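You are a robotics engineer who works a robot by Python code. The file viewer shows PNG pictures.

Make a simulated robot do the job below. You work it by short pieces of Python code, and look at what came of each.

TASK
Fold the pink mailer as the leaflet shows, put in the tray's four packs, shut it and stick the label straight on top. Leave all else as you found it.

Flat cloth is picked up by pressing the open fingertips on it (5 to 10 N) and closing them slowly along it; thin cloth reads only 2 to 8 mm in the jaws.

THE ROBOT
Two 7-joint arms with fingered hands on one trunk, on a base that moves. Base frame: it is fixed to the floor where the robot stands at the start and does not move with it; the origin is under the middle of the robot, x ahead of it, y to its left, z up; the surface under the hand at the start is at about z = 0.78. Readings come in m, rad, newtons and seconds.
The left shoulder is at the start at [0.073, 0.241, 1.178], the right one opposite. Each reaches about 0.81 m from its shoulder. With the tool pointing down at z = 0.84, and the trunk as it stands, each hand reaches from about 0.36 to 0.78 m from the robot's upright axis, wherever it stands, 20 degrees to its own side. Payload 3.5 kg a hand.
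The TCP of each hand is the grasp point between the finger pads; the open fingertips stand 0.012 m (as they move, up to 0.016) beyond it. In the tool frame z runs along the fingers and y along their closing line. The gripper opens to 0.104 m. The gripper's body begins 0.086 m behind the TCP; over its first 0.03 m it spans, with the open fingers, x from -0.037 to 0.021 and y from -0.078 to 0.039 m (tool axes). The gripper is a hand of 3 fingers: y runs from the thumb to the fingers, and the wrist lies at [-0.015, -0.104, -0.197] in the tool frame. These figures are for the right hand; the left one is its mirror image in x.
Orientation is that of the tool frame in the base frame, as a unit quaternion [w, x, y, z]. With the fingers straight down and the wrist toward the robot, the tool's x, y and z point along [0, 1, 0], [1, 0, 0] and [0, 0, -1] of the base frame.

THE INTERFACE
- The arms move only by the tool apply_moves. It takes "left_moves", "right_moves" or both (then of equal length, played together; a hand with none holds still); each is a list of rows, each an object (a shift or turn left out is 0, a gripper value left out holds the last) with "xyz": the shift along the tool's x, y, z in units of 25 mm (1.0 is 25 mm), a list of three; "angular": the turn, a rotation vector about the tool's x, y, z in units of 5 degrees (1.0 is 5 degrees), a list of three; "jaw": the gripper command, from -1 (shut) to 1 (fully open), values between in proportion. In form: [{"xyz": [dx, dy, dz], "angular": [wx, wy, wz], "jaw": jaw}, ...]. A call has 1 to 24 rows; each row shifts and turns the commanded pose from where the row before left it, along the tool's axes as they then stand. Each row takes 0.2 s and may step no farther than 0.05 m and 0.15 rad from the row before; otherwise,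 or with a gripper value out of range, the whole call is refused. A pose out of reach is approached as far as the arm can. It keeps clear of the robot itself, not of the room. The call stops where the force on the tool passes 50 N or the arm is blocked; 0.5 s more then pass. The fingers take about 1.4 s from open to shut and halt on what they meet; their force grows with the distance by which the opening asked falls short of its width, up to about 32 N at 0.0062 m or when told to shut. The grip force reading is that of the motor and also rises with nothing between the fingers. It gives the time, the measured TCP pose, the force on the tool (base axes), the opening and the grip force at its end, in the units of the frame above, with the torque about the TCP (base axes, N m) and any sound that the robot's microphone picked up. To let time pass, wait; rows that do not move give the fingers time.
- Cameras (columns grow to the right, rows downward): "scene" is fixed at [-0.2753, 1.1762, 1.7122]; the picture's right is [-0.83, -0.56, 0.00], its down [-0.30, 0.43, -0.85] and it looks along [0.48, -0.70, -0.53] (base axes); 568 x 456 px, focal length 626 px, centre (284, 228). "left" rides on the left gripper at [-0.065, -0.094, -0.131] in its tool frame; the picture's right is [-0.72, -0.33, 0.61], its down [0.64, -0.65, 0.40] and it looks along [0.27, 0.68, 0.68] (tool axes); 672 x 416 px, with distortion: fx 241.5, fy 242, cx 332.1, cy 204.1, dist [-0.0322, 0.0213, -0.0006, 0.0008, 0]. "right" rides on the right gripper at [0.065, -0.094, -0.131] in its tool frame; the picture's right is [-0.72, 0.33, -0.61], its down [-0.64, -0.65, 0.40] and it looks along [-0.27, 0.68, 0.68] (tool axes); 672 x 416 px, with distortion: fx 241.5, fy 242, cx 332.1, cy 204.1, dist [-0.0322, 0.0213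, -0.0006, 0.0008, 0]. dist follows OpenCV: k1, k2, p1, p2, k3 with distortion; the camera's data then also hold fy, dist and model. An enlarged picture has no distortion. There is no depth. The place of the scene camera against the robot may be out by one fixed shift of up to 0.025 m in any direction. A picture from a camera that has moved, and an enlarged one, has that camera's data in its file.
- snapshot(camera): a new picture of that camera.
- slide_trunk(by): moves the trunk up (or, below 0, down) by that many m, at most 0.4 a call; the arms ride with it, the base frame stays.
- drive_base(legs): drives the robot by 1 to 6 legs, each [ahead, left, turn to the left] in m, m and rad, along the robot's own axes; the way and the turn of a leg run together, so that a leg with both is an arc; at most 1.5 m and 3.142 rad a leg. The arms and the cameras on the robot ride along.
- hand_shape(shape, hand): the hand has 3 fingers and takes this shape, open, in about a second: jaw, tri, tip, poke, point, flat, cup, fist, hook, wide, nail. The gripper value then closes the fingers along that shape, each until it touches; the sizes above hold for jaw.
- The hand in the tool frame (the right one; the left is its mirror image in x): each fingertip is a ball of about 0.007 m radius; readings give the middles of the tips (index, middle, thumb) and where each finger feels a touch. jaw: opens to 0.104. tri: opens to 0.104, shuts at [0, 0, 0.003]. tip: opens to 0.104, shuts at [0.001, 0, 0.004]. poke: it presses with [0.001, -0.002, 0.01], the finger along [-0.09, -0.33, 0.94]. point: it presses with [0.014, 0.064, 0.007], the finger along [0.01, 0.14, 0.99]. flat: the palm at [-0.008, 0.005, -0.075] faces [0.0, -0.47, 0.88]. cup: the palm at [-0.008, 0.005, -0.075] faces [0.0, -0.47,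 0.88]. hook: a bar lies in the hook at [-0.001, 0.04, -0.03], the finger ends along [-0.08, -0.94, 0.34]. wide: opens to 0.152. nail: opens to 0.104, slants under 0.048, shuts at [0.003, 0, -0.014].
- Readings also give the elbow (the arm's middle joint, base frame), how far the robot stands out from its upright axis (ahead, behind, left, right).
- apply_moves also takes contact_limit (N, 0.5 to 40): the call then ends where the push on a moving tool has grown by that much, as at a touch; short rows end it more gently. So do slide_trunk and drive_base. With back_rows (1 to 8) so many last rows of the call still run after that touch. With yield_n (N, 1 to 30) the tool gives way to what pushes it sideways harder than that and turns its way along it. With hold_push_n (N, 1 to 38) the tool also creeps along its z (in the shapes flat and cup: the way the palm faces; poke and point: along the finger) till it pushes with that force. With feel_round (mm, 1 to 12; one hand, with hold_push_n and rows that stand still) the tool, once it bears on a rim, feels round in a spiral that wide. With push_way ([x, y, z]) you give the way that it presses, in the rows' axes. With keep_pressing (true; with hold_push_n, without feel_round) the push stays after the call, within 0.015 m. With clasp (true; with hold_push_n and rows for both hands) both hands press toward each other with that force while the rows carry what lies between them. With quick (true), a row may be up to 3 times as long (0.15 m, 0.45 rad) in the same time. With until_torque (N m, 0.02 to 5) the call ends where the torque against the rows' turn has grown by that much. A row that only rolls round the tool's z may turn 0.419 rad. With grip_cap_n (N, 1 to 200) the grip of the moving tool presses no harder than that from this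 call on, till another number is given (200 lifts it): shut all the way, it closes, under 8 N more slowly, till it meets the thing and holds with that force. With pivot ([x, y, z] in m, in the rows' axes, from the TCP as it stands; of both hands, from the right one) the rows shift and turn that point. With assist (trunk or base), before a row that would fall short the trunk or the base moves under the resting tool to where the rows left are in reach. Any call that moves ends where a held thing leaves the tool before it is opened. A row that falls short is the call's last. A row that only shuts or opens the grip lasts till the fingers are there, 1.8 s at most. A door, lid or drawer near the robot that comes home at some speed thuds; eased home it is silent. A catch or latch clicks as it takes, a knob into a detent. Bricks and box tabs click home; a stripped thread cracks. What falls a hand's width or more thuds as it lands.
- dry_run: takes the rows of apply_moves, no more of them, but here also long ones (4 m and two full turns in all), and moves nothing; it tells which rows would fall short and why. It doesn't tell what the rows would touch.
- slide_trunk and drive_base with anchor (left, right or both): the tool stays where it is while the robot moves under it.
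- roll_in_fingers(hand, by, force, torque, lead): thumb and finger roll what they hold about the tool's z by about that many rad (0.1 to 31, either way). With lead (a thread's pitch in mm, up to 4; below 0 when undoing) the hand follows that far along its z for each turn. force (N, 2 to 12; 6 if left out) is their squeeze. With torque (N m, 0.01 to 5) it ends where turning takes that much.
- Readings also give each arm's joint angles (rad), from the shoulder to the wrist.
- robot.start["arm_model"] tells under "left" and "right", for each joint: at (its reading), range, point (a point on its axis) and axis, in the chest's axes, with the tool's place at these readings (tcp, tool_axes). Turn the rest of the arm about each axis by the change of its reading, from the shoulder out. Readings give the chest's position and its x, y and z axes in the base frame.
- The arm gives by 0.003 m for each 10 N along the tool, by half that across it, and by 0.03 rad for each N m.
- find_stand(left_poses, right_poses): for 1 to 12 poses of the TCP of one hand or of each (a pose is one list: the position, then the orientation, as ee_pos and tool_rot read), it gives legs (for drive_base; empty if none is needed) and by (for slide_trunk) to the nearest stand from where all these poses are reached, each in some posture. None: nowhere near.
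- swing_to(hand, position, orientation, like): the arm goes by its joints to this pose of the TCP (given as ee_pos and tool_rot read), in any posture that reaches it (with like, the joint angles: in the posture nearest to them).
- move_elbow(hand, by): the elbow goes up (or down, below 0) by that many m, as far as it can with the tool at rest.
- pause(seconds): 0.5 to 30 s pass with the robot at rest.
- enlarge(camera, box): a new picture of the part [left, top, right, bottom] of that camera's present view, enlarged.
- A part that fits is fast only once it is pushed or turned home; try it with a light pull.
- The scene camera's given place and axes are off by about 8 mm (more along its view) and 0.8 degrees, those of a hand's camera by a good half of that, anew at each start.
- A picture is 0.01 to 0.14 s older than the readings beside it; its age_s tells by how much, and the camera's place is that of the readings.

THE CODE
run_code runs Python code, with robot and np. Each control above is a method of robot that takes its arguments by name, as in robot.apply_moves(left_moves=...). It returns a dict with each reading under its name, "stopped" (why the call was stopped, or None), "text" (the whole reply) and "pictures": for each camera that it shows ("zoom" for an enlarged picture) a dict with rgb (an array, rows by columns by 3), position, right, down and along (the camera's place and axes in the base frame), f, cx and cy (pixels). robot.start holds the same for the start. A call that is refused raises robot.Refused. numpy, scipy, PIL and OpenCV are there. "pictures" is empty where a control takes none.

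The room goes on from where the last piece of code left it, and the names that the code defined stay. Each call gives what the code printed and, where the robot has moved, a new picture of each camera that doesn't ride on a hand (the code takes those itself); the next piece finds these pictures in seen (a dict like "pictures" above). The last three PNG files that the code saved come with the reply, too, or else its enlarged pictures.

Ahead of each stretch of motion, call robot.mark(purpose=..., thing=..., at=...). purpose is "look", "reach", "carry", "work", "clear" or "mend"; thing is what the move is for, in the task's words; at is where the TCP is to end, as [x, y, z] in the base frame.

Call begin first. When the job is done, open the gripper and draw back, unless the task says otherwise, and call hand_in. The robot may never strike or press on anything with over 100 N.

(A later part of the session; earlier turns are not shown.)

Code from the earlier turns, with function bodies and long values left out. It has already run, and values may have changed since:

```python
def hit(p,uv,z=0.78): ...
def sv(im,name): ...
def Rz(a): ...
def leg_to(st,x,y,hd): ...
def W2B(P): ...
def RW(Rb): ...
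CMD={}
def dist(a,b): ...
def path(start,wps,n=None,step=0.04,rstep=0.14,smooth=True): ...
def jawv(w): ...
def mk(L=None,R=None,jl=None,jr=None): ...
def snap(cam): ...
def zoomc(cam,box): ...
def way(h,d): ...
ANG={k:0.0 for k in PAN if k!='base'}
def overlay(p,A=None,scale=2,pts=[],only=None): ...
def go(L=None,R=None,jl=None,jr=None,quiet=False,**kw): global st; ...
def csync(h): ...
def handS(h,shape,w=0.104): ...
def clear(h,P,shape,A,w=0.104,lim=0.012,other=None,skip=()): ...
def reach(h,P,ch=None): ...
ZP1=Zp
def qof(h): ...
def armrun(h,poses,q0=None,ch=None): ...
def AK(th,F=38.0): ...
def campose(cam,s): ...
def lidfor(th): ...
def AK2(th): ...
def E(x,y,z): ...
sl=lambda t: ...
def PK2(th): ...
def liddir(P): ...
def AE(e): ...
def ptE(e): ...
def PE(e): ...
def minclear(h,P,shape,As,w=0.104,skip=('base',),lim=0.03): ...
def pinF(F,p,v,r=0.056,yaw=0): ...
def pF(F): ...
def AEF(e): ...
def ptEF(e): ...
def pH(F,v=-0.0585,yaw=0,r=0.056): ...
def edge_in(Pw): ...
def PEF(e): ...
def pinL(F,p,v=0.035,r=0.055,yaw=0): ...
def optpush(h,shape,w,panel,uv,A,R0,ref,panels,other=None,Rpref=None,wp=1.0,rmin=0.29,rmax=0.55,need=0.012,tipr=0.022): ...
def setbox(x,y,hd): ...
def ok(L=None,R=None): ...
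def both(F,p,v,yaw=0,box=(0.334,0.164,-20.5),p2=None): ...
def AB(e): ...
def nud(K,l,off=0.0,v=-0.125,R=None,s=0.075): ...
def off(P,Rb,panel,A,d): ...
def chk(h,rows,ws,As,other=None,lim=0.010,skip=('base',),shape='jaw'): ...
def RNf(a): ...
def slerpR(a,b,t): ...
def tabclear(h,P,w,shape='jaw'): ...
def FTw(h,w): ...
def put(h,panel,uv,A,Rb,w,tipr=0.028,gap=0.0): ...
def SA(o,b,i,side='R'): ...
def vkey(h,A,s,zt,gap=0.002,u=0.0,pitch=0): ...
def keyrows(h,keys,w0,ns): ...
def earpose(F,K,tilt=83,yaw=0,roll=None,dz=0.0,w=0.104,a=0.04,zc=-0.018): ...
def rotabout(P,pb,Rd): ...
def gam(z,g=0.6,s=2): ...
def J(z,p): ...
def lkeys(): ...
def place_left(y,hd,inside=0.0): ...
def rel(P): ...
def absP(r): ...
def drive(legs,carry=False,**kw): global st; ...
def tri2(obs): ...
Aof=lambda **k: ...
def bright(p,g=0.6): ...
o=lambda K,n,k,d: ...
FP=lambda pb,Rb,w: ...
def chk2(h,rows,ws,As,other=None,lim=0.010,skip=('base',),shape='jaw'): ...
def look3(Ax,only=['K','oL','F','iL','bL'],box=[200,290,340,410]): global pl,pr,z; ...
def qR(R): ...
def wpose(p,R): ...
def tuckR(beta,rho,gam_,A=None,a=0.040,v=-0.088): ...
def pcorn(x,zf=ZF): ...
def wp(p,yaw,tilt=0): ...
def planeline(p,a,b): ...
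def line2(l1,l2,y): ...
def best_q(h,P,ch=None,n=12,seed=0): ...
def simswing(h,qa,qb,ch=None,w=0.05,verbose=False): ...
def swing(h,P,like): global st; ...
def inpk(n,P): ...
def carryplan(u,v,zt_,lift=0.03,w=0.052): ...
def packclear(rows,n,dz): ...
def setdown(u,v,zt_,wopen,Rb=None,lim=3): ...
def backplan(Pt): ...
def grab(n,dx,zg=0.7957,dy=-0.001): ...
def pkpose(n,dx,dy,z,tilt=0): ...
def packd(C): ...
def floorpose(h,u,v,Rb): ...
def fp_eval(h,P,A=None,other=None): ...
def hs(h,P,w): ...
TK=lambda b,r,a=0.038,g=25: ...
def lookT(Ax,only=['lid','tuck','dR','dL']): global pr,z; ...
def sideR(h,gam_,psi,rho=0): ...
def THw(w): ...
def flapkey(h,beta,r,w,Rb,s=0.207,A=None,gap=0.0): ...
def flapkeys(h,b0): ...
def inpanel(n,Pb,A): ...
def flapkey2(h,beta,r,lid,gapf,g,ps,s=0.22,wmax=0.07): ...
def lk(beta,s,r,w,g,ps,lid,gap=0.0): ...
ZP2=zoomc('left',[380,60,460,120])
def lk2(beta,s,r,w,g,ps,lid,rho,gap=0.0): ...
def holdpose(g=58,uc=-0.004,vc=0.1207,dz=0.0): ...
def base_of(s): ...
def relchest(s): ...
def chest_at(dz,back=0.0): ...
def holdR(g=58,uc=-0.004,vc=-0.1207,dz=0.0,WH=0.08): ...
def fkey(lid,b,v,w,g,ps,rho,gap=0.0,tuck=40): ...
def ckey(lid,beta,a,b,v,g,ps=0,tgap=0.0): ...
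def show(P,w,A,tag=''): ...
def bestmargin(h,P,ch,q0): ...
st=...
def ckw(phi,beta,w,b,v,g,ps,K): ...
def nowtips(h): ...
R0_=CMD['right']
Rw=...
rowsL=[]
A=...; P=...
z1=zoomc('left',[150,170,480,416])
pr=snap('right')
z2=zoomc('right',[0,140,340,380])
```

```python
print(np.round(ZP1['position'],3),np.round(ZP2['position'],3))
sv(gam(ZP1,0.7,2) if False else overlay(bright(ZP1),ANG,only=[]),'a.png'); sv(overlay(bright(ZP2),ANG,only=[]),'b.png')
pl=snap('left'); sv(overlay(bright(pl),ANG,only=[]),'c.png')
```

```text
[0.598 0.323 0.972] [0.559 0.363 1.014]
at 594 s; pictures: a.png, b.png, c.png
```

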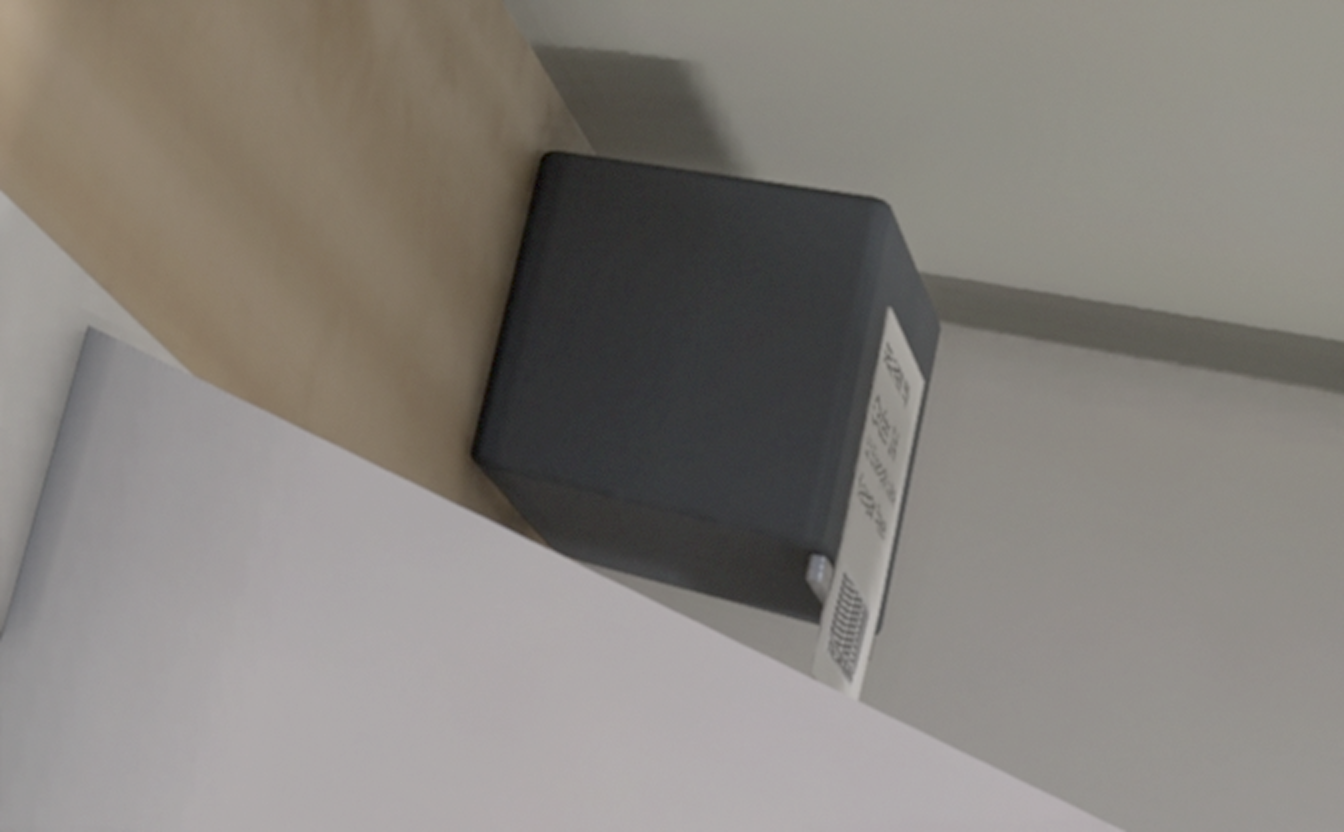

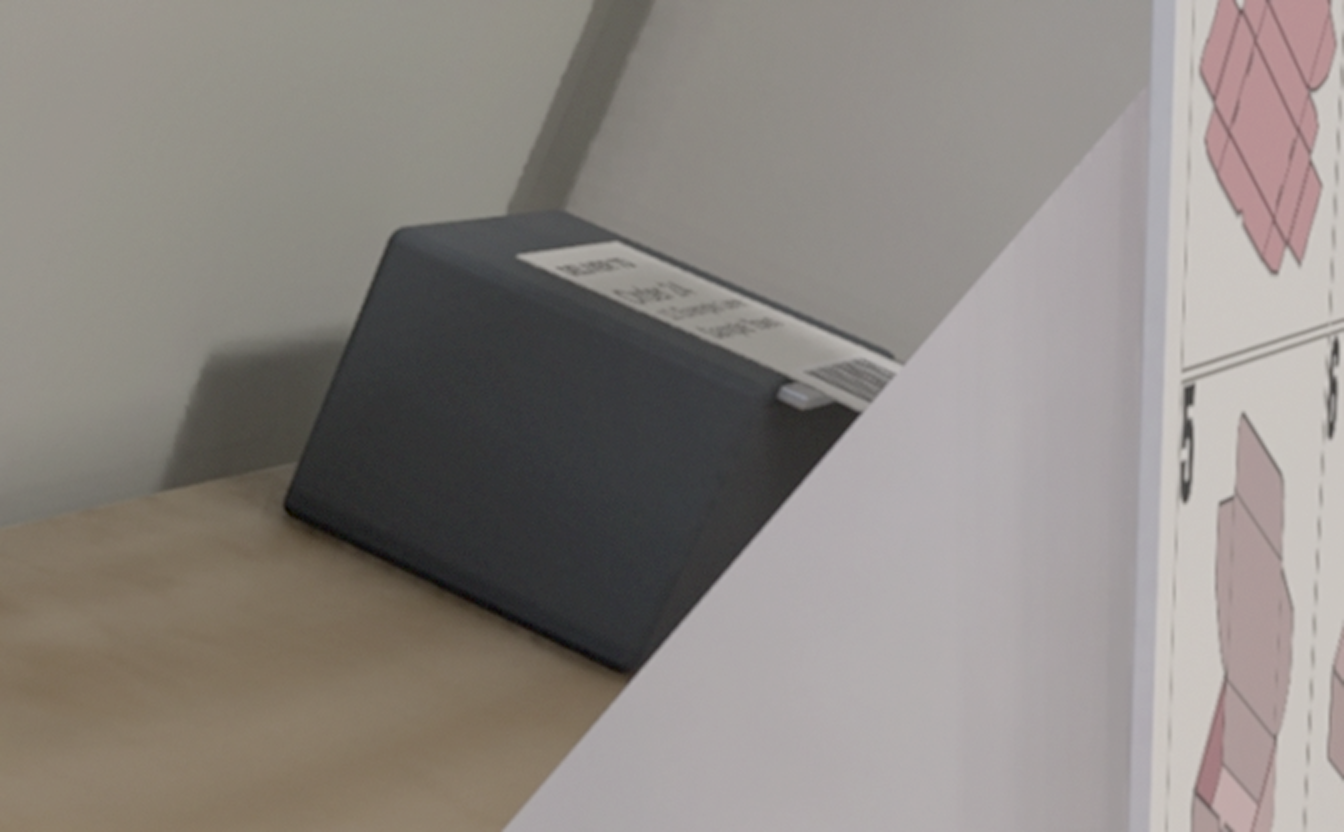

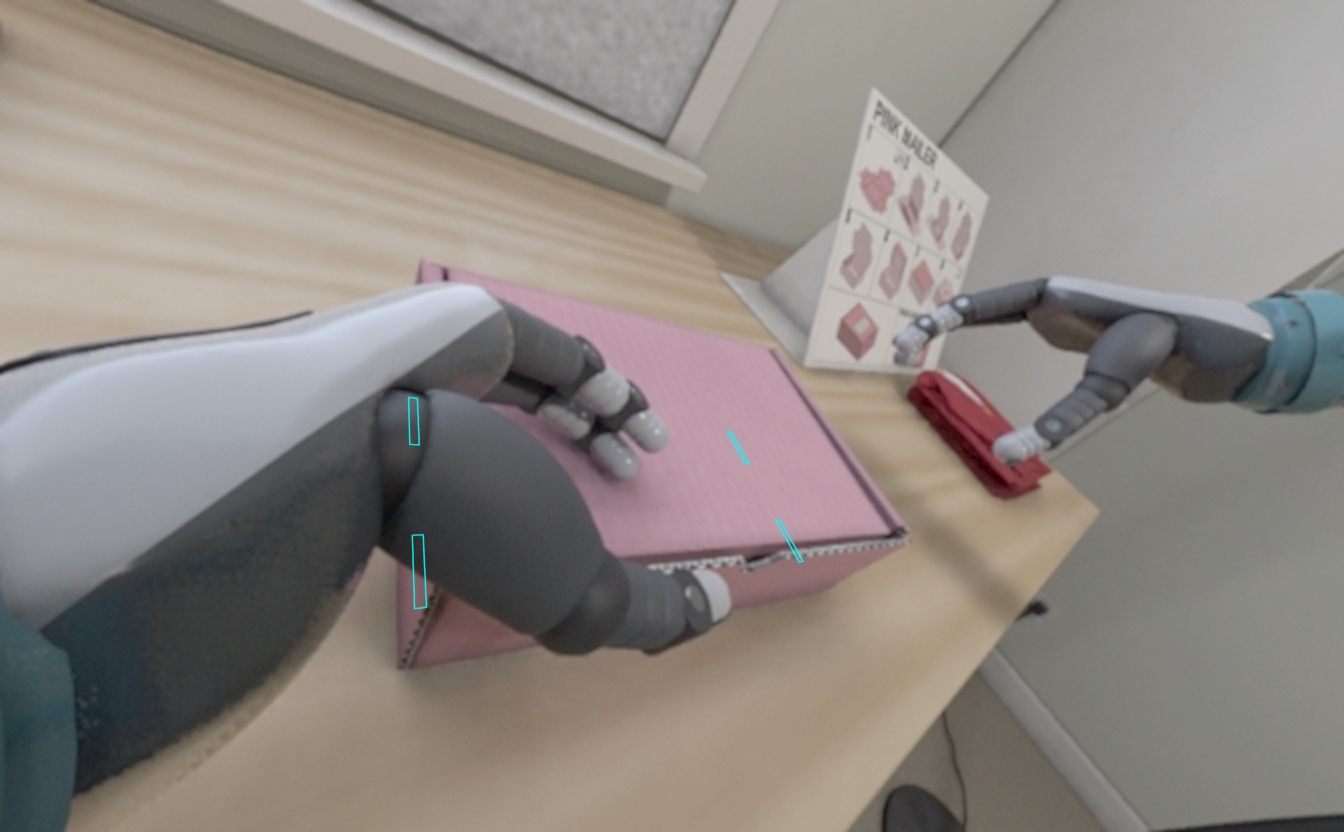

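```python
H=lambda p,px,z: np.round(hit(p,np.array(px)/2,z),3)
print('table corner',H(pl,(1098,512),0.78),'lamp',H(pl,(915,787),0.02),H(pl,(885,820),0.02),'skirt',H(pl,(975,668),0),H(pl,(1120,828),0))
print('disp',H(ZP2,(285,510),0.78),H(ZP2,(632,674),0.78),H(ZP1,(543,155),0.78),H(ZP1,(472,460),0.78))
for a,b in (((888,307),(517,254)),((924,379),(617,241)),((885,200),(397,230))):
    print(tri2([(ZP1,a),(ZP2,b)]))
for z_ in (0.87,0.88,0.89): print(z_,'label far',H(ZP2,(517,254),z_),H(ZP2,(617,241),z_),'near side',H(ZP2,(860,410),z_),H(ZP1,(812,676),z_),H(ZP1,(858,698),z_),'top corner',H(ZP2,(397,230),z_))
print('shirt',H(pl,(908,395),0.78),H(pl,(1005,497),0.78),H(pl,(1042,485),0.78),'leaflet',H(pl,(803,366),0.78),H(pl,(925,372),0.78))
sc=snap('scene'); z=zoomc('scene',[400,200,568,456]); sv(gam(z,0.7,2),'a.png')
print('lamp scene',np.round(hit(sc,(548,395),0.02),3),np.round(hit(sc,(566,425),0.02),3),np.round(hit(sc,(566,375),0.02),3))
sv(gam(robot.start['pictures']['scene'],0.7,2),'b.png')
z3=zoomc('left',[430,250,672,416]); sv(gam(z3,0.7,2),'c.png')
```

```text
table corner [ 0.15  -0.703  0.78 ] lamp [-0.174 -0.815  0.02 ] [-0.151 -0.662  0.02 ] skirt [-0.183 -1.473  0.   ] [-0.684 -1.517  0.   ]
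disp [ 0.831 -0.6    0.78 ] [ 0.723 -0.597  0.78 ] [ 0.835 -0.603  0.78 ] [ 0.728 -0.598  0.78 ]
(array([ 0.8146, -0.657 ,  0.8503]), [1.6, 1.6])
(array([ 0.8107, -0.7439,  0.8497]), [2.3, 2.3])
(array([ 0.842 , -0.6308,  0.8488]), [2.1, 2.1])
0.87 label far [ 0.782 -0.53   0.87 ] [ 0.776 -0.6    0.87 ] near side [ 0.689 -0.52   0.87 ] [ 0.68  -0.497  0.87 ] [ 0.685 -0.566  0.87 ] top corner [ 0.803 -0.498  0.87 ]
0.88 label far [ 0.766 -0.468  0.88 ] [ 0.761 -0.533  0.88 ] near side [ 0.68  -0.458  0.88 ] [ 0.672 -0.417  0.88 ] [ 0.676 -0.479  0.88 ] top corner [ 0.786 -0.438  0.88 ]
0.89 label far [ 0.751 -0.406  0.89 ] [ 0.746 -0.467  0.89 ] near side [ 0.671 -0.397  0.89 ] [ 0.664 -0.336  0.89 ] [ 0.668 -0.392  0.89 ] top corner [ 0.769 -0.379  0.89 ]
shirt [ 0.448 -0.41   0.78 ] [ 0.264 -0.383  0.78 ] [ 0.238 -0.574  0.78 ] leaflet [ 0.516 -0.177  0.78 ] [ 0.491 -0.599  0.78 ]
lamp scene [-0.154 -0.674  0.02 ] [-0.24  -0.568  0.02 ] [-0.183 -0.814  0.02 ]
at 594 s; pictures: a.png, b.png, c.png
```

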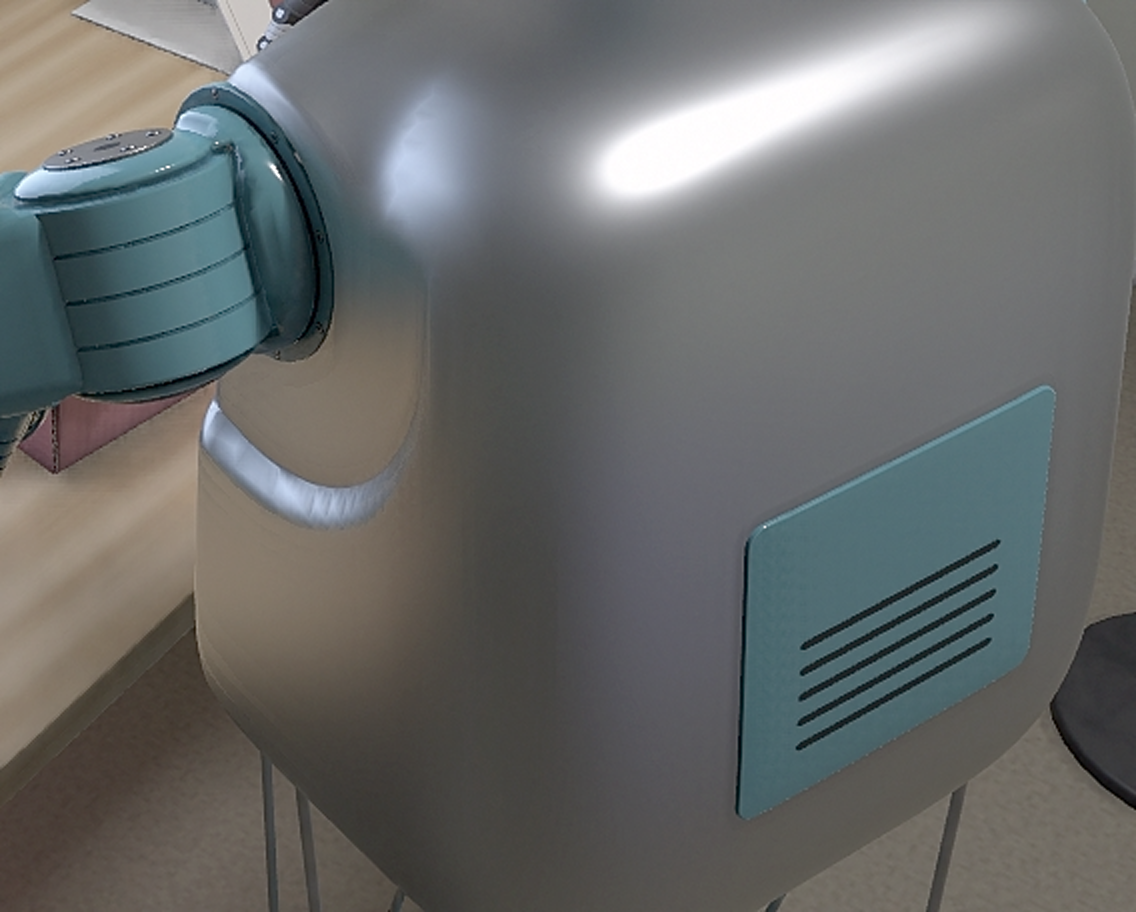

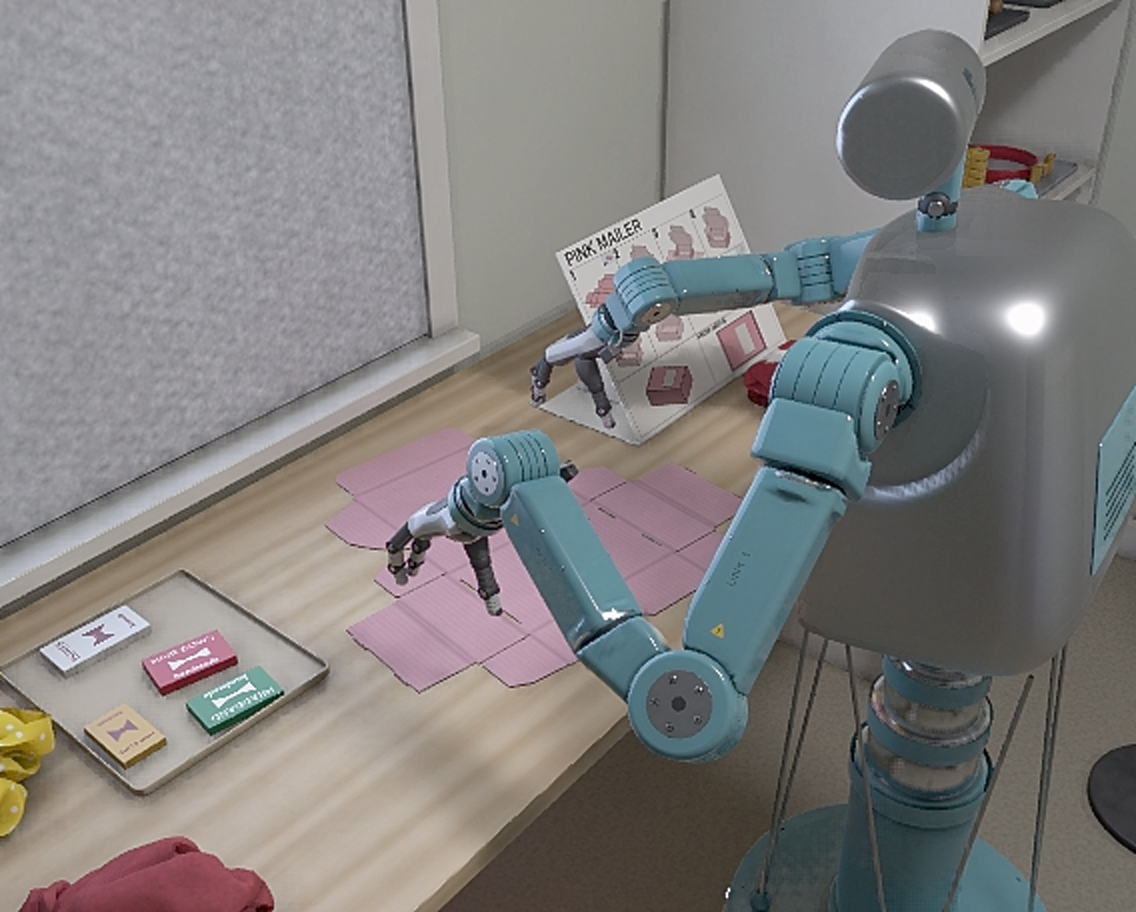

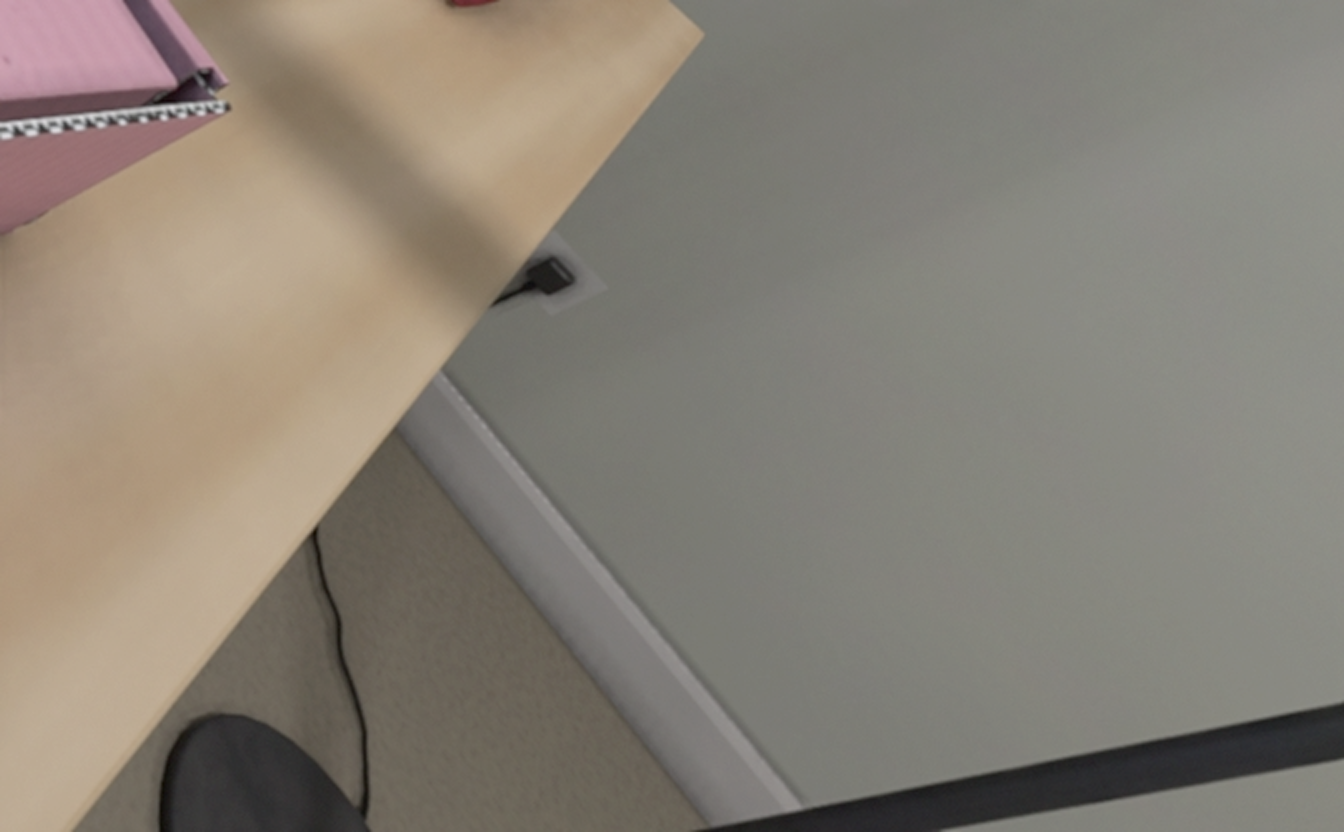

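```python
pr=snap('right'); sv(gam(sc,0.7,2),'a.png'); sv(gam(pr,0.6,2),'b.png')
z3=zoomc('left',[400,0,672,300]); sv(gam(z3,0.7,2),'c.png')
```

```text
at 594 s; pictures: a.png, b.png, c.png
```

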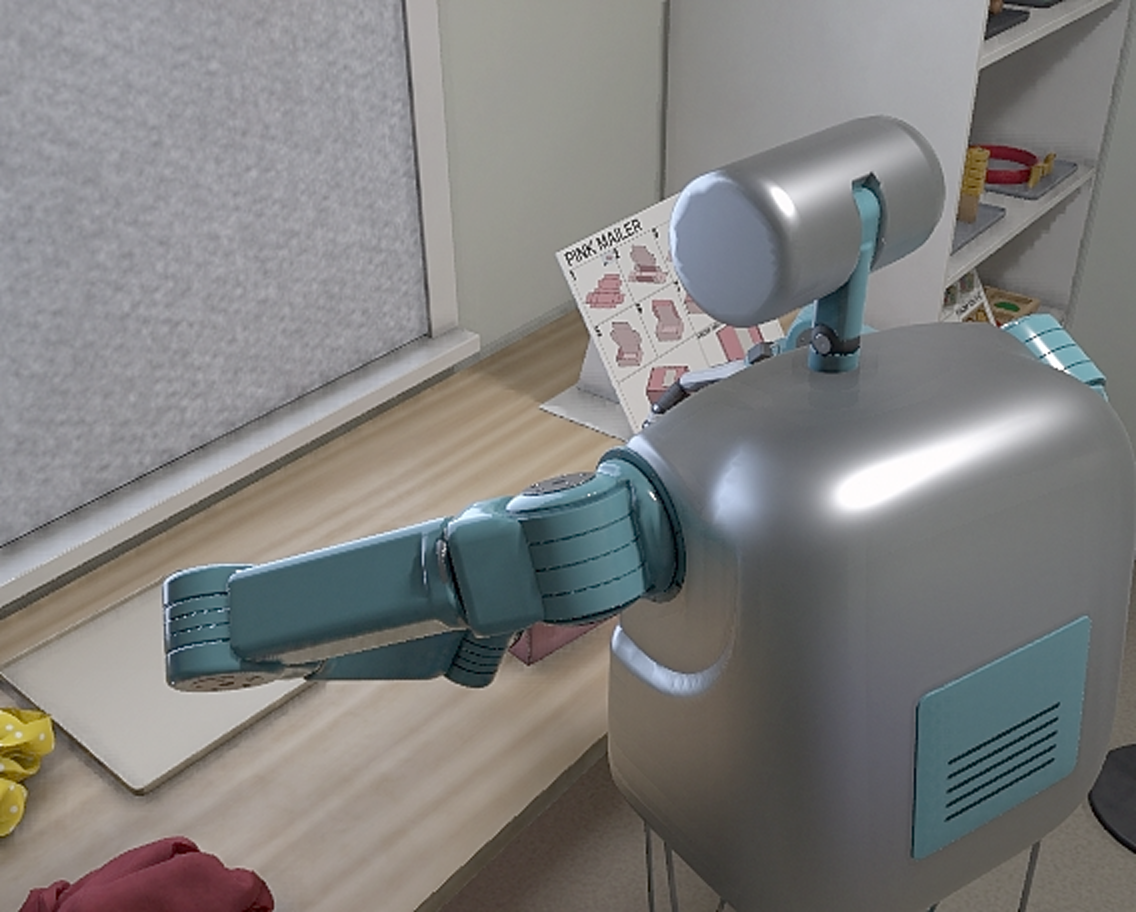

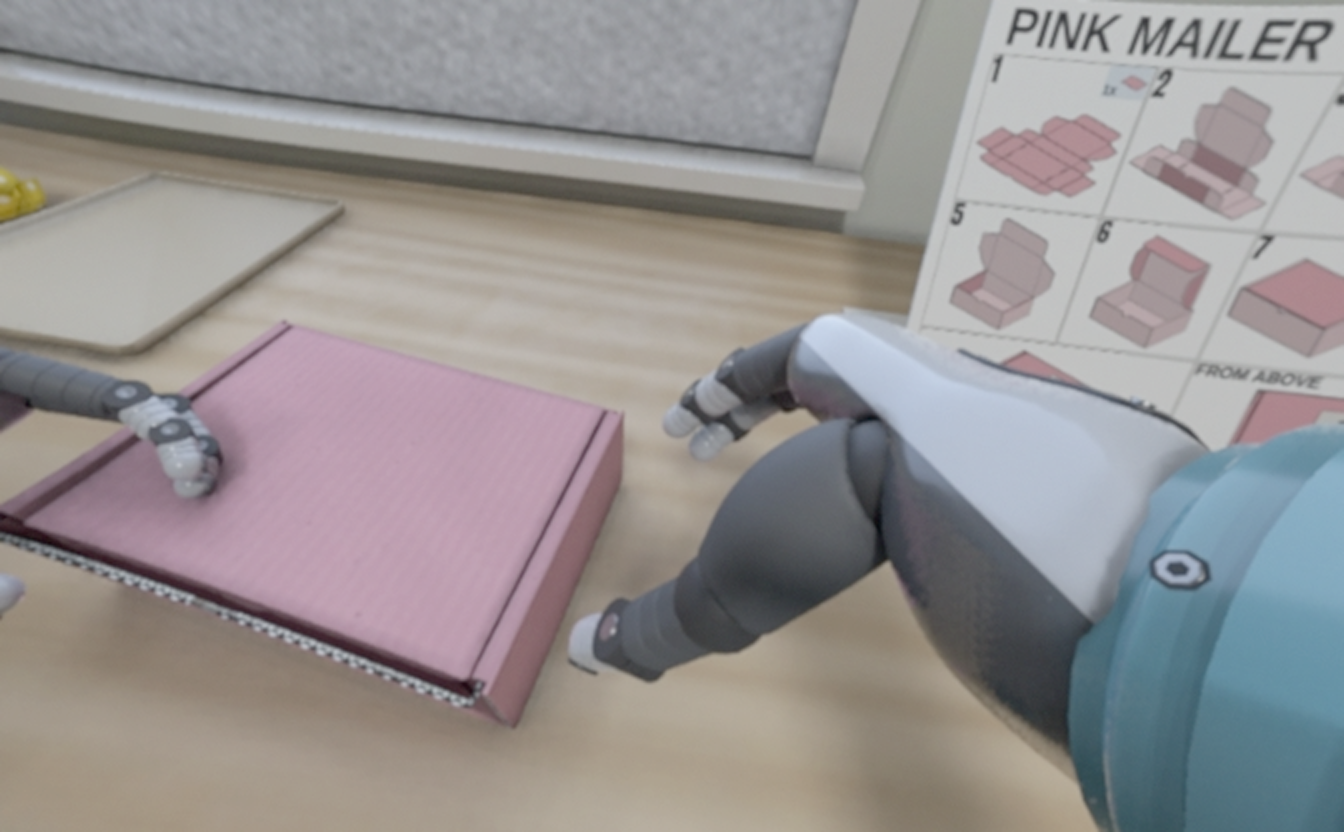

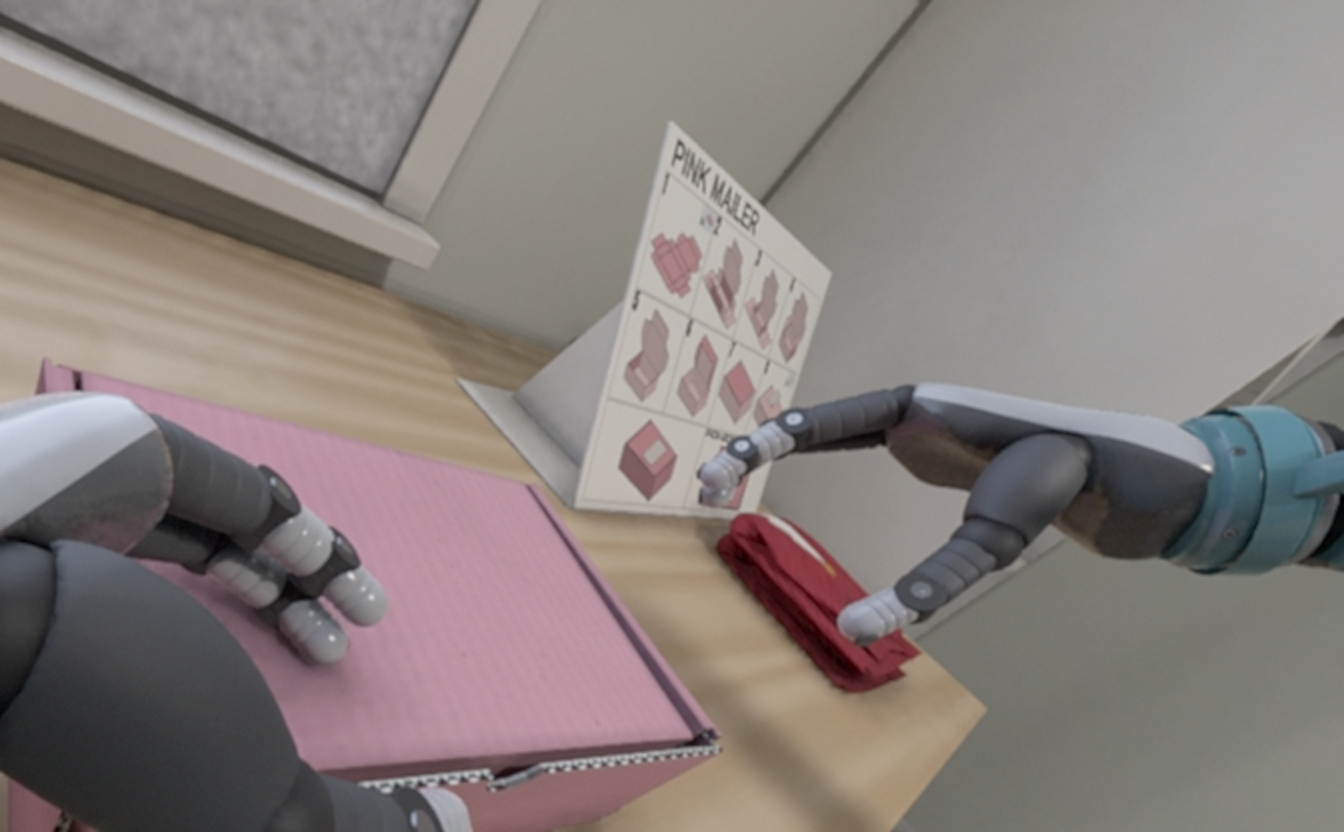

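```python
s0=robot.start['pictures']['scene']
print('leaf TL',tri2([(sc,(556,253)),(z3,(671,122))]),'TR',tri2([(s0,(719,175)),(z3,(831,274))]))
def vline(l1,l2,z): 
    (n1,o1),(n2,o2)=l1,l2; return np.round(np.linalg.solve(np.array([n1,n2,[0,0,1]]),[n1@o1,n2@o2,z]),3)
l1=planeline(sc,(984,10),(944,300)); l2=planeline(z3,(1322,330),(900,632))
print('shelf front',vline(l1,l2,0.8),vline(l1,l2,1.1))
l1=planeline(sc,(668,10),(665,190)); l2=planeline(z3,(930,2),(768,205))
print('shelf back',vline(l1,l2,0.9),vline(l1,l2,1.1))
print('table right edge',H(z3,(986,708),0.78),H(z3,(922,652),0.78),H(z3,(762,503),0.78))
print('leaf bottom',H(z3,(575,508),0.78),H(z3,(735,519),0.78))
# lamp pole from the earlier left picture
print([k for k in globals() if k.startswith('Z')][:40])
```

```text
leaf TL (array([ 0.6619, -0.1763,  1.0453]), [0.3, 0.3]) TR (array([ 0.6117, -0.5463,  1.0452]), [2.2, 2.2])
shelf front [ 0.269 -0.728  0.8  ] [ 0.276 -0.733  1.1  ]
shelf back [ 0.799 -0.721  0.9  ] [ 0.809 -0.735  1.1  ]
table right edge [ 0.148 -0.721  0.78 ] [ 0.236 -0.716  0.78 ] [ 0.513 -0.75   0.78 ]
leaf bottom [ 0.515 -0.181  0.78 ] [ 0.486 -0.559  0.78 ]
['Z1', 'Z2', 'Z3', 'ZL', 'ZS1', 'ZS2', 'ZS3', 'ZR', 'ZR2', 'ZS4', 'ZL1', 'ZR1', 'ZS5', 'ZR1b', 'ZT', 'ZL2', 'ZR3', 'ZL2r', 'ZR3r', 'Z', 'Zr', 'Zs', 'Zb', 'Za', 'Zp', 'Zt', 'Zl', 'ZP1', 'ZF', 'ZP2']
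at 594 s; pictures: none, as the robot has not moved
```

```python
def chest_for(x,y,hd,s=None):
    p,R=relchest(s or st); return Rz(hd)@p+np.array([x,y,0]),Rz(hd)@R
def to_now(P,stand):
    """pose given for a later stand -> the same pose relative to the robot as it stands now"""
    x0,y0,h0=st['robot x, y, heading']; M=Rz(np.degrees(h0)-stand[2]); return (M@(P[0]-np.array([stand[0],stand[1],0]))+np.array([x0,y0,0]),M@P[1])
def from_now(P,stand):
    x0,y0,h0=st['robot x, y, heading']; M=Rz(stand[2]-np.degrees(h0)); return (M@(P[0]-np.array([x0,y0,0]))+np.array([stand[0],stand[1],0]),M@P[1])
S1=(-0.035,-0.31,5.0)
csync('right')
Ptr=wp((0.43,-0.645,0.93),3,58); Pg=wp((0.695,-0.66,0.855),4,60)
Pn=to_now(Ptr,S1); print('travel now',np.round(Pn[0],3),np.round(W2B(Pn[0]),3),dist(CMD['right'],Pn))
rows=path(CMD['right'],[Pn]); rr=armrun('right',rows)
for r in rr[::2]+rr[-1:]: print(np.round(r['q'],2),round(r['m'],2),r['j'],round(r['ep'],4),np.round(r['pts'][3],2))
for P in rows[::3]: print(clear('right',P,'jaw',ANG,w=0.06,lim=0.04))
ch1=chest_for(*S1); q=rr[-1]['q']
rows2=path(Ptr,[Pg]); rr=armrun('right',rows2,q0=q,ch=ch1)
for r,P in zip(rr,rows2): print(np.round(r['q'],2),round(r['m'],2),r['j'],round(r['ep'],4),'elbow',np.round(r['pts'][3],2),'reach',reach('right',P,ch1))
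print(best_q('right',Pg,ch1)[:4])
```

```text
travel now [ 0.201 -0.144  0.93 ] [-0.126 -0.362  0.15 ] (np.float64(0.22208032752155368), np.float64(1.2551846610723858))
[ 0.5   0.9  -0.45  2.06  0.97 -0.96  0.78] 0.45 3 0.0 [-0.08 -0.12  1.01]
[ 0.16  0.98 -0.24  2.25  0.63 -0.8   0.88] 0.27 3 0.0 [-0.15 -0.11  1.01]
[-0.22  0.87  0.04  2.34  0.29 -0.64  0.85] 0.17 3 0.0 [-0.2  -0.06  0.99]
[-0.43  0.63  0.22  2.33  0.03 -0.37  0.75] 0.19 3 0.0 [-0.24  0.01  0.97]
[-0.48  0.37  0.34  2.22 -0.13 -0.01  0.63] 0.3 3 0.0 [-0.25  0.08  0.95]
[-0.48  0.37  0.34  2.22 -0.13 -0.01  0.63] 0.3 3 0.0 [-0.25  0.08  0.95]
[]
[]
[]
[-0.34  0.4   0.28  2.09 -0.14 -0.01  0.62] 0.42 3 0.0 elbow [-0.03 -0.68  0.93] reach 0.341
[-0.2   0.43  0.22  1.95 -0.14  0.    0.62] 0.56 3 0.0 elbow [ 0.   -0.68  0.92] reach 0.373
[-0.06  0.44  0.17  1.8  -0.15  0.03  0.61] 0.71 3 0.0 elbow [ 0.04 -0.68  0.92] reach 0.406
[ 0.08  0.44  0.11  1.63 -0.15  0.08  0.6 ] 0.84 1 0.0 elbow [ 0.08 -0.67  0.91] reach 0.44
[ 0.22  0.44  0.06  1.44 -0.17  0.15  0.6 ] 0.84 1 0.0 elbow [ 0.12 -0.67  0.92] reach 0.475
[ 0.38  0.42  0.01  1.21 -0.18  0.25  0.59] 0.82 1 0.0 elbow [ 0.16 -0.66  0.93] reach 0.511
[ 0.57  0.39 -0.02  0.91 -0.2   0.38  0.56] 0.79 1 0.0 elbow [ 0.21 -0.64  0.94] reach 0.547
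[(0.87, [0.64, 0.61, -0.56, 0.91, 0.82, 0.46, -0.02], [0.22, -0.69, 0.97]), (0.87, [0.62, 0.57, -0.44, 0.91, 0.64, 0.42, 0.07], [0.21, -0.68, 0.97]), (0.87, [0.62, 0.57, -0.45, 0.9, 0.65, 0.43, 0.07], [0.21, -0.68, 0.97]), (0.87, [0.61, 0.54, -0.38, 0.91, 0.53, 0.41, 0.13], [0.21, -0.68, 0.96])]
at 594 s; pictures: scene
```

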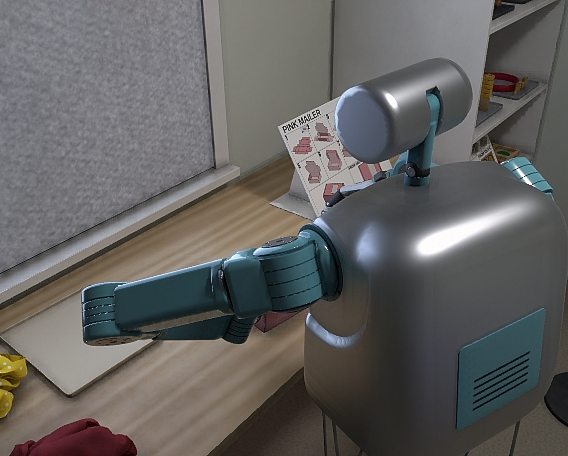

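```python
Ptr=wp((0.475,-0.62,0.94),3,58); Pn=to_now(Ptr,S1)
rowsR=path(CMD['right'],[Pn],n=10)
L0=CMD['left']; rowsL=[(L0[0]+RW(np.array(d_)),L0[1]) for d_ in ((0,0,0.004),(0,0,0.010),(0,0.002,0.022),(0,0.008,0.038),(0,0.016,0.055),(0,0.026,0.07),(0,0.036,0.082),(0,0.044,0.09),(0,0.05,0.095))]
rr=armrun('left',rowsL); print([round(r['m'],2) for r in rr],reach('left',rowsL[-1]))
rr=armrun('right',rowsR); print([round(r['m'],2) for r in rr],reach('right',Pn))
d=robot.dry_run(**mk(rowsL,rowsR)[0]); print(d['text'][:200])
if 'every row' in d['text']:
    robot.mark(purpose='clear',thing='lid of the pink mailer',at=rowsL[-1][0].tolist())
    go(L=rowsL,R=rowsR,jr=[jawv(0.08)]*3+[jawv(w) for w in (0.074,0.068,0.062,0.056,0.05,0.045,0.04)])
    print(qof('right'))
    z1=zoomc('left',[130,190,480,416]); sv(overlay(bright(z1),ANG,only=['lid']),'a.png')
    pr=snap('right'); sv(gam(pr,0.6,2),'b.png')
```

```text
[np.float64(0.36), np.float64(0.35), np.float64(0.31), np.float64(0.26), np.float64(0.21), np.float64(0.17), np.float64(0.13), np.float64(0.11), np.float64(0.1)] 0.261
[np.float64(0.47), np.float64(0.39), np.float64(0.33), np.float64(0.27), np.float64(0.24), np.float64(0.22), np.float64(0.22), np.float64(0.24), np.float64(0.28), np.float64(0.33)] 0.32
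every row is in reach
left fingertips at the last pose, as now bent (base frame): [[0.399, 0.284, 0.967], [0.399, 0.291, 0.951], [0.338, 0.308, 0.968]]
right fingertips at the last pose, as now bent (
t 597.1 stopped: None
left tcp [-0.0706  0.1083  0.186 ] err [ 1.3 -1.1  0.2] 0.23 F [ 0.5  0.3 -0.6] w 0.0507 gf 0.1 elb [-0.19  0.56  0.37]
   tips [[-39.3, 100.3, 186.9], [-39.8, 106.2, 170.6], [-104.1, 107.7, 188.3]]
right tcp [-0.0746 -0.3499  0.1609] err [1.1 0.7 0.9] 0.36 F [-0.1 -0.2 -0.1] w 0.0376 gf 0.1 elb [-0.57 -0.27  0.15]
   tips [[-55.8, -347.1, 180.9], [-59.0, -365.4, 182.3], [-87.0, -347.6, 135.5]]
   >> left joints allow a turn about the tool's z of: [5.934, -0.175]
   >> right joints allow a turn about the tool's z of: [0.698, -5.061]
[-0.305  0.426  0.211  2.183 -0.382 -0.155  0.843]
at 597 s; pictures: scene, a.png, b.png
```

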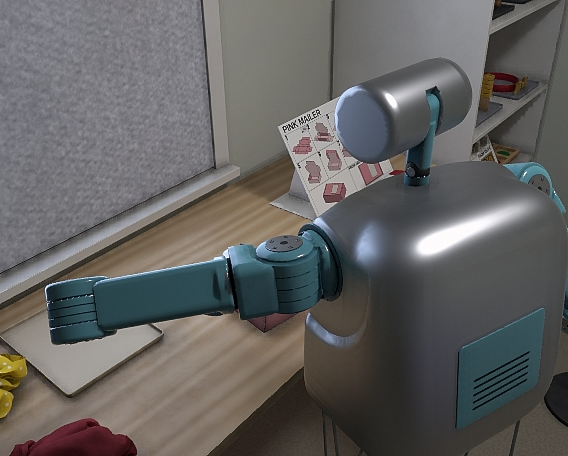

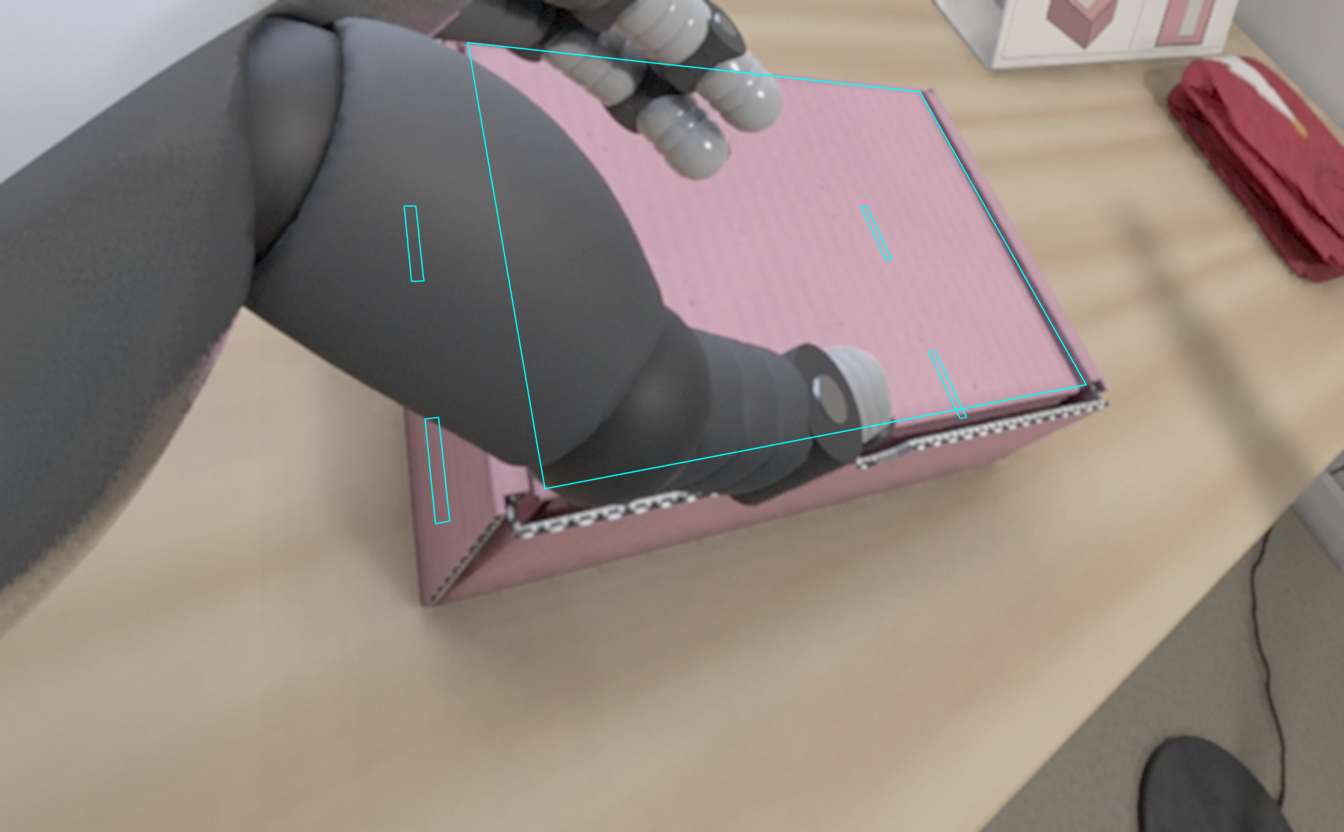

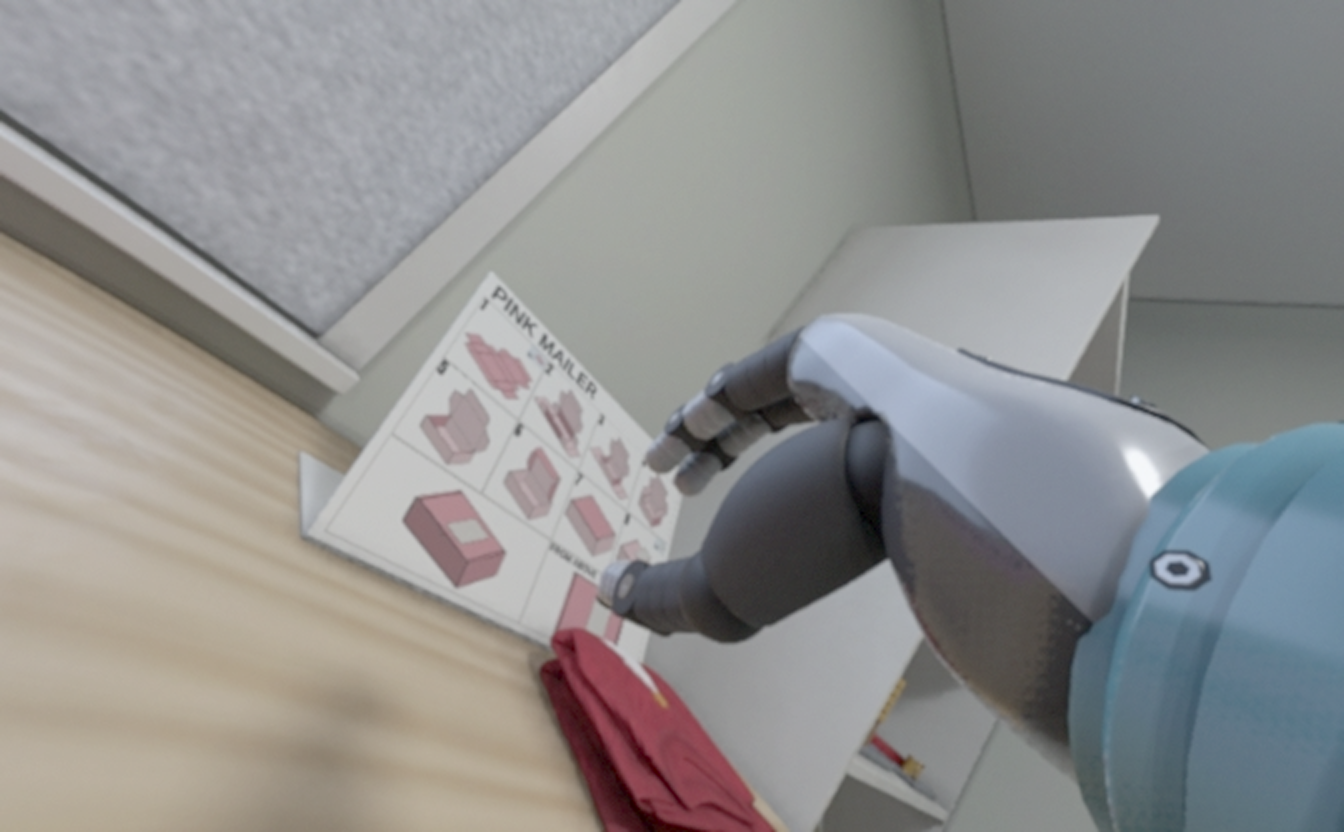

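```python
l1=planeline(sc,(984,10),(944,300)); l2=planeline(z3,(1322,330),(900,632)); l3=planeline(pr,(1158,216),(816,828))
print('shelf front',vline(l1,l3,0.9),vline(l2,l3,0.9),vline(l1,l3,1.2))
print('leaf TL',tri2([(sc,(556,253)),(z3,(671,122)),(pr,(492,272))]))
print('leaf BL',H(pr,(303,537),0.78),H(pr,(300,453),0.78),'leaf right edge')
la=planeline(pr,(684,497),(642,660)); lb=planeline(z3,(831,274),(760,505)); lc=planeline(s0,(719,175),(783,338))
for z_ in (0.79,0.86,1.04): print(vline(la,lb,z_),vline(la,lc,z_))
print('shirt top',tri2([(pr,(660,700)),(z1,(1300,130))]),tri2([(pr,(660,700)),(z3,(833,572))]))
print('table edge',H(pr,(785,830),0.78),H(pr,(755,797),0.78))
print(st['stands out'],st['right_elbow'],st['left_elbow'])
```

```text
shelf front [ 0.261 -0.697  0.9  ] [ 0.271 -0.748  0.9  ] [ 0.261 -0.679  1.2  ]
leaf TL (array([ 0.664 , -0.1795,  1.0442]), [0.6, 1.4, 1.0])
leaf BL [ 0.513 -0.166  0.78 ] [ 0.694 -0.182  0.78 ] leaf right edge
[ 0.469 -0.572  0.79 ] [-0.563  0.877  0.79 ]
[ 0.513 -0.583  0.86 ] [-0.628  1.019  0.86 ]
[ 0.626 -0.611  1.04 ] [-0.795  1.384  1.04 ]
shirt top (array([ 0.3641, -0.4443,  0.8288]), [1.4, 1.4]) (array([ 0.3579, -0.4315,  0.8326]), [2.1, 2.1])
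table edge [ 0.283 -0.692  0.78 ] [ 0.324 -0.687  0.78 ]
[0.507, 0.24, 0.581, 0.434] [-0.2105, 0.0551, 0.9272] [0.3611, 0.7634, 1.1469]
at 597 s; pictures: none, as the robot has not moved
```

```python
S1=(-0.045,-0.29,8.0)
leg=leg_to(st,*S1); print(leg)
x0,y0,h0=st['robot x, y, heading']
for t in np.linspace(0,1,6):
    th=leg[2]*t; V=np.array([[np.sinc(th/np.pi),-(1-np.cos(th))/max(th,1e-9)],[(1-np.cos(th))/max(th,1e-9),np.sinc(th/np.pi)]]); p=np.array([x0,y0])+Rz(np.degrees(h0))[:2,:2]@V@(np.array(leg[:2])*t)
    S=(p[0],p[1],np.degrees(h0+th)); out=[]
    for h in ('left','right'):
        P=from_now(CMD[h],S); Sg,N=handS(h,'jaw',0.05); C=P[0]+Sg[:,:3]@P[1].T; out.append((round((C[:,0]+Sg[:,3]).max(),3),round((C[:,1]-Sg[:,3]).min(),3),round((C[:,2]-Sg[:,3]).min(),3)))
    print(np.round(S,3),out)
robot.mark(purpose='reach',thing='label',at=[0.70,-0.66,0.855])
drive([leg])
pr=snap('right'); sv(gam(pr,0.6,2),'a.png'); pl=snap('left'); sv(gam(pl,0.6,2),'b.png')
z=zoomc('scene',[170,200,370,360]); sv(overlay(bright(z),ANG,only=['lid','oL','F']),'c.png')
```

```text
[0.08889910410838002, -0.6726500482319477, 0.5776263401595464]
[ -0.033   0.379 -25.096] [(np.float64(0.439), np.float64(0.278), np.float64(0.944)), (np.float64(0.28), np.float64(-0.171), np.float64(0.903))]
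[ -0.067   0.248 -18.476] [(np.float64(0.409), np.float64(0.197), np.float64(0.944)), (np.float64(0.305), np.float64(-0.264), np.float64(0.903))]
[ -0.085   0.113 -11.857] [(np.float64(0.388), np.float64(0.113), np.float64(0.944)), (np.float64(0.341), np.float64(-0.355), np.float64(0.903))]
[-0.087 -0.022 -5.238] [(np.float64(0.376), np.float64(0.029), np.float64(0.944)), (np.float64(0.387), np.float64(-0.457), np.float64(0.903))]
[-0.074 -0.157  1.381] [(np.float64(0.374), np.float64(-0.063), np.float64(0.944)), (np.float64(0.443), np.float64(-0.564), np.float64(0.903))]
[-0.045 -0.29   8.   ] [(np.float64(0.382), np.float64(-0.155), np.float64(0.944)), (np.float64(0.509), np.float64(-0.663), np.float64(0.903))]
[-0.0452 -0.2892  0.129 ]
t 600.9 stopped: None
left tcp [ 0.0042 -0.3226  0.1855] err [-0.2  2.5 -0.5] 0.15 F [0.  0.7 0. ] w 0.0507 gf 0.1 elb [-0.34 -0.01  0.37]
   tips [[34.8, -312.5, 186.4], [31.2, -307.8, 170.1], [-23.8, -341.2, 187.8]]
right tcp [ 0.2489 -0.7119  0.1614] err [-0.2  1.2  1.1] 0.1 F [0.3 0.5 0.2] w 0.0376 gf 0.1 elb [-0.21 -0.91  0.15]
   tips [[263.3, -699.4, 181.4], [270.4, -716.6, 182.8], [237.3, -716.6, 136.0]]
at 601 s; pictures: scene, a.png, b.png, c.png
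```

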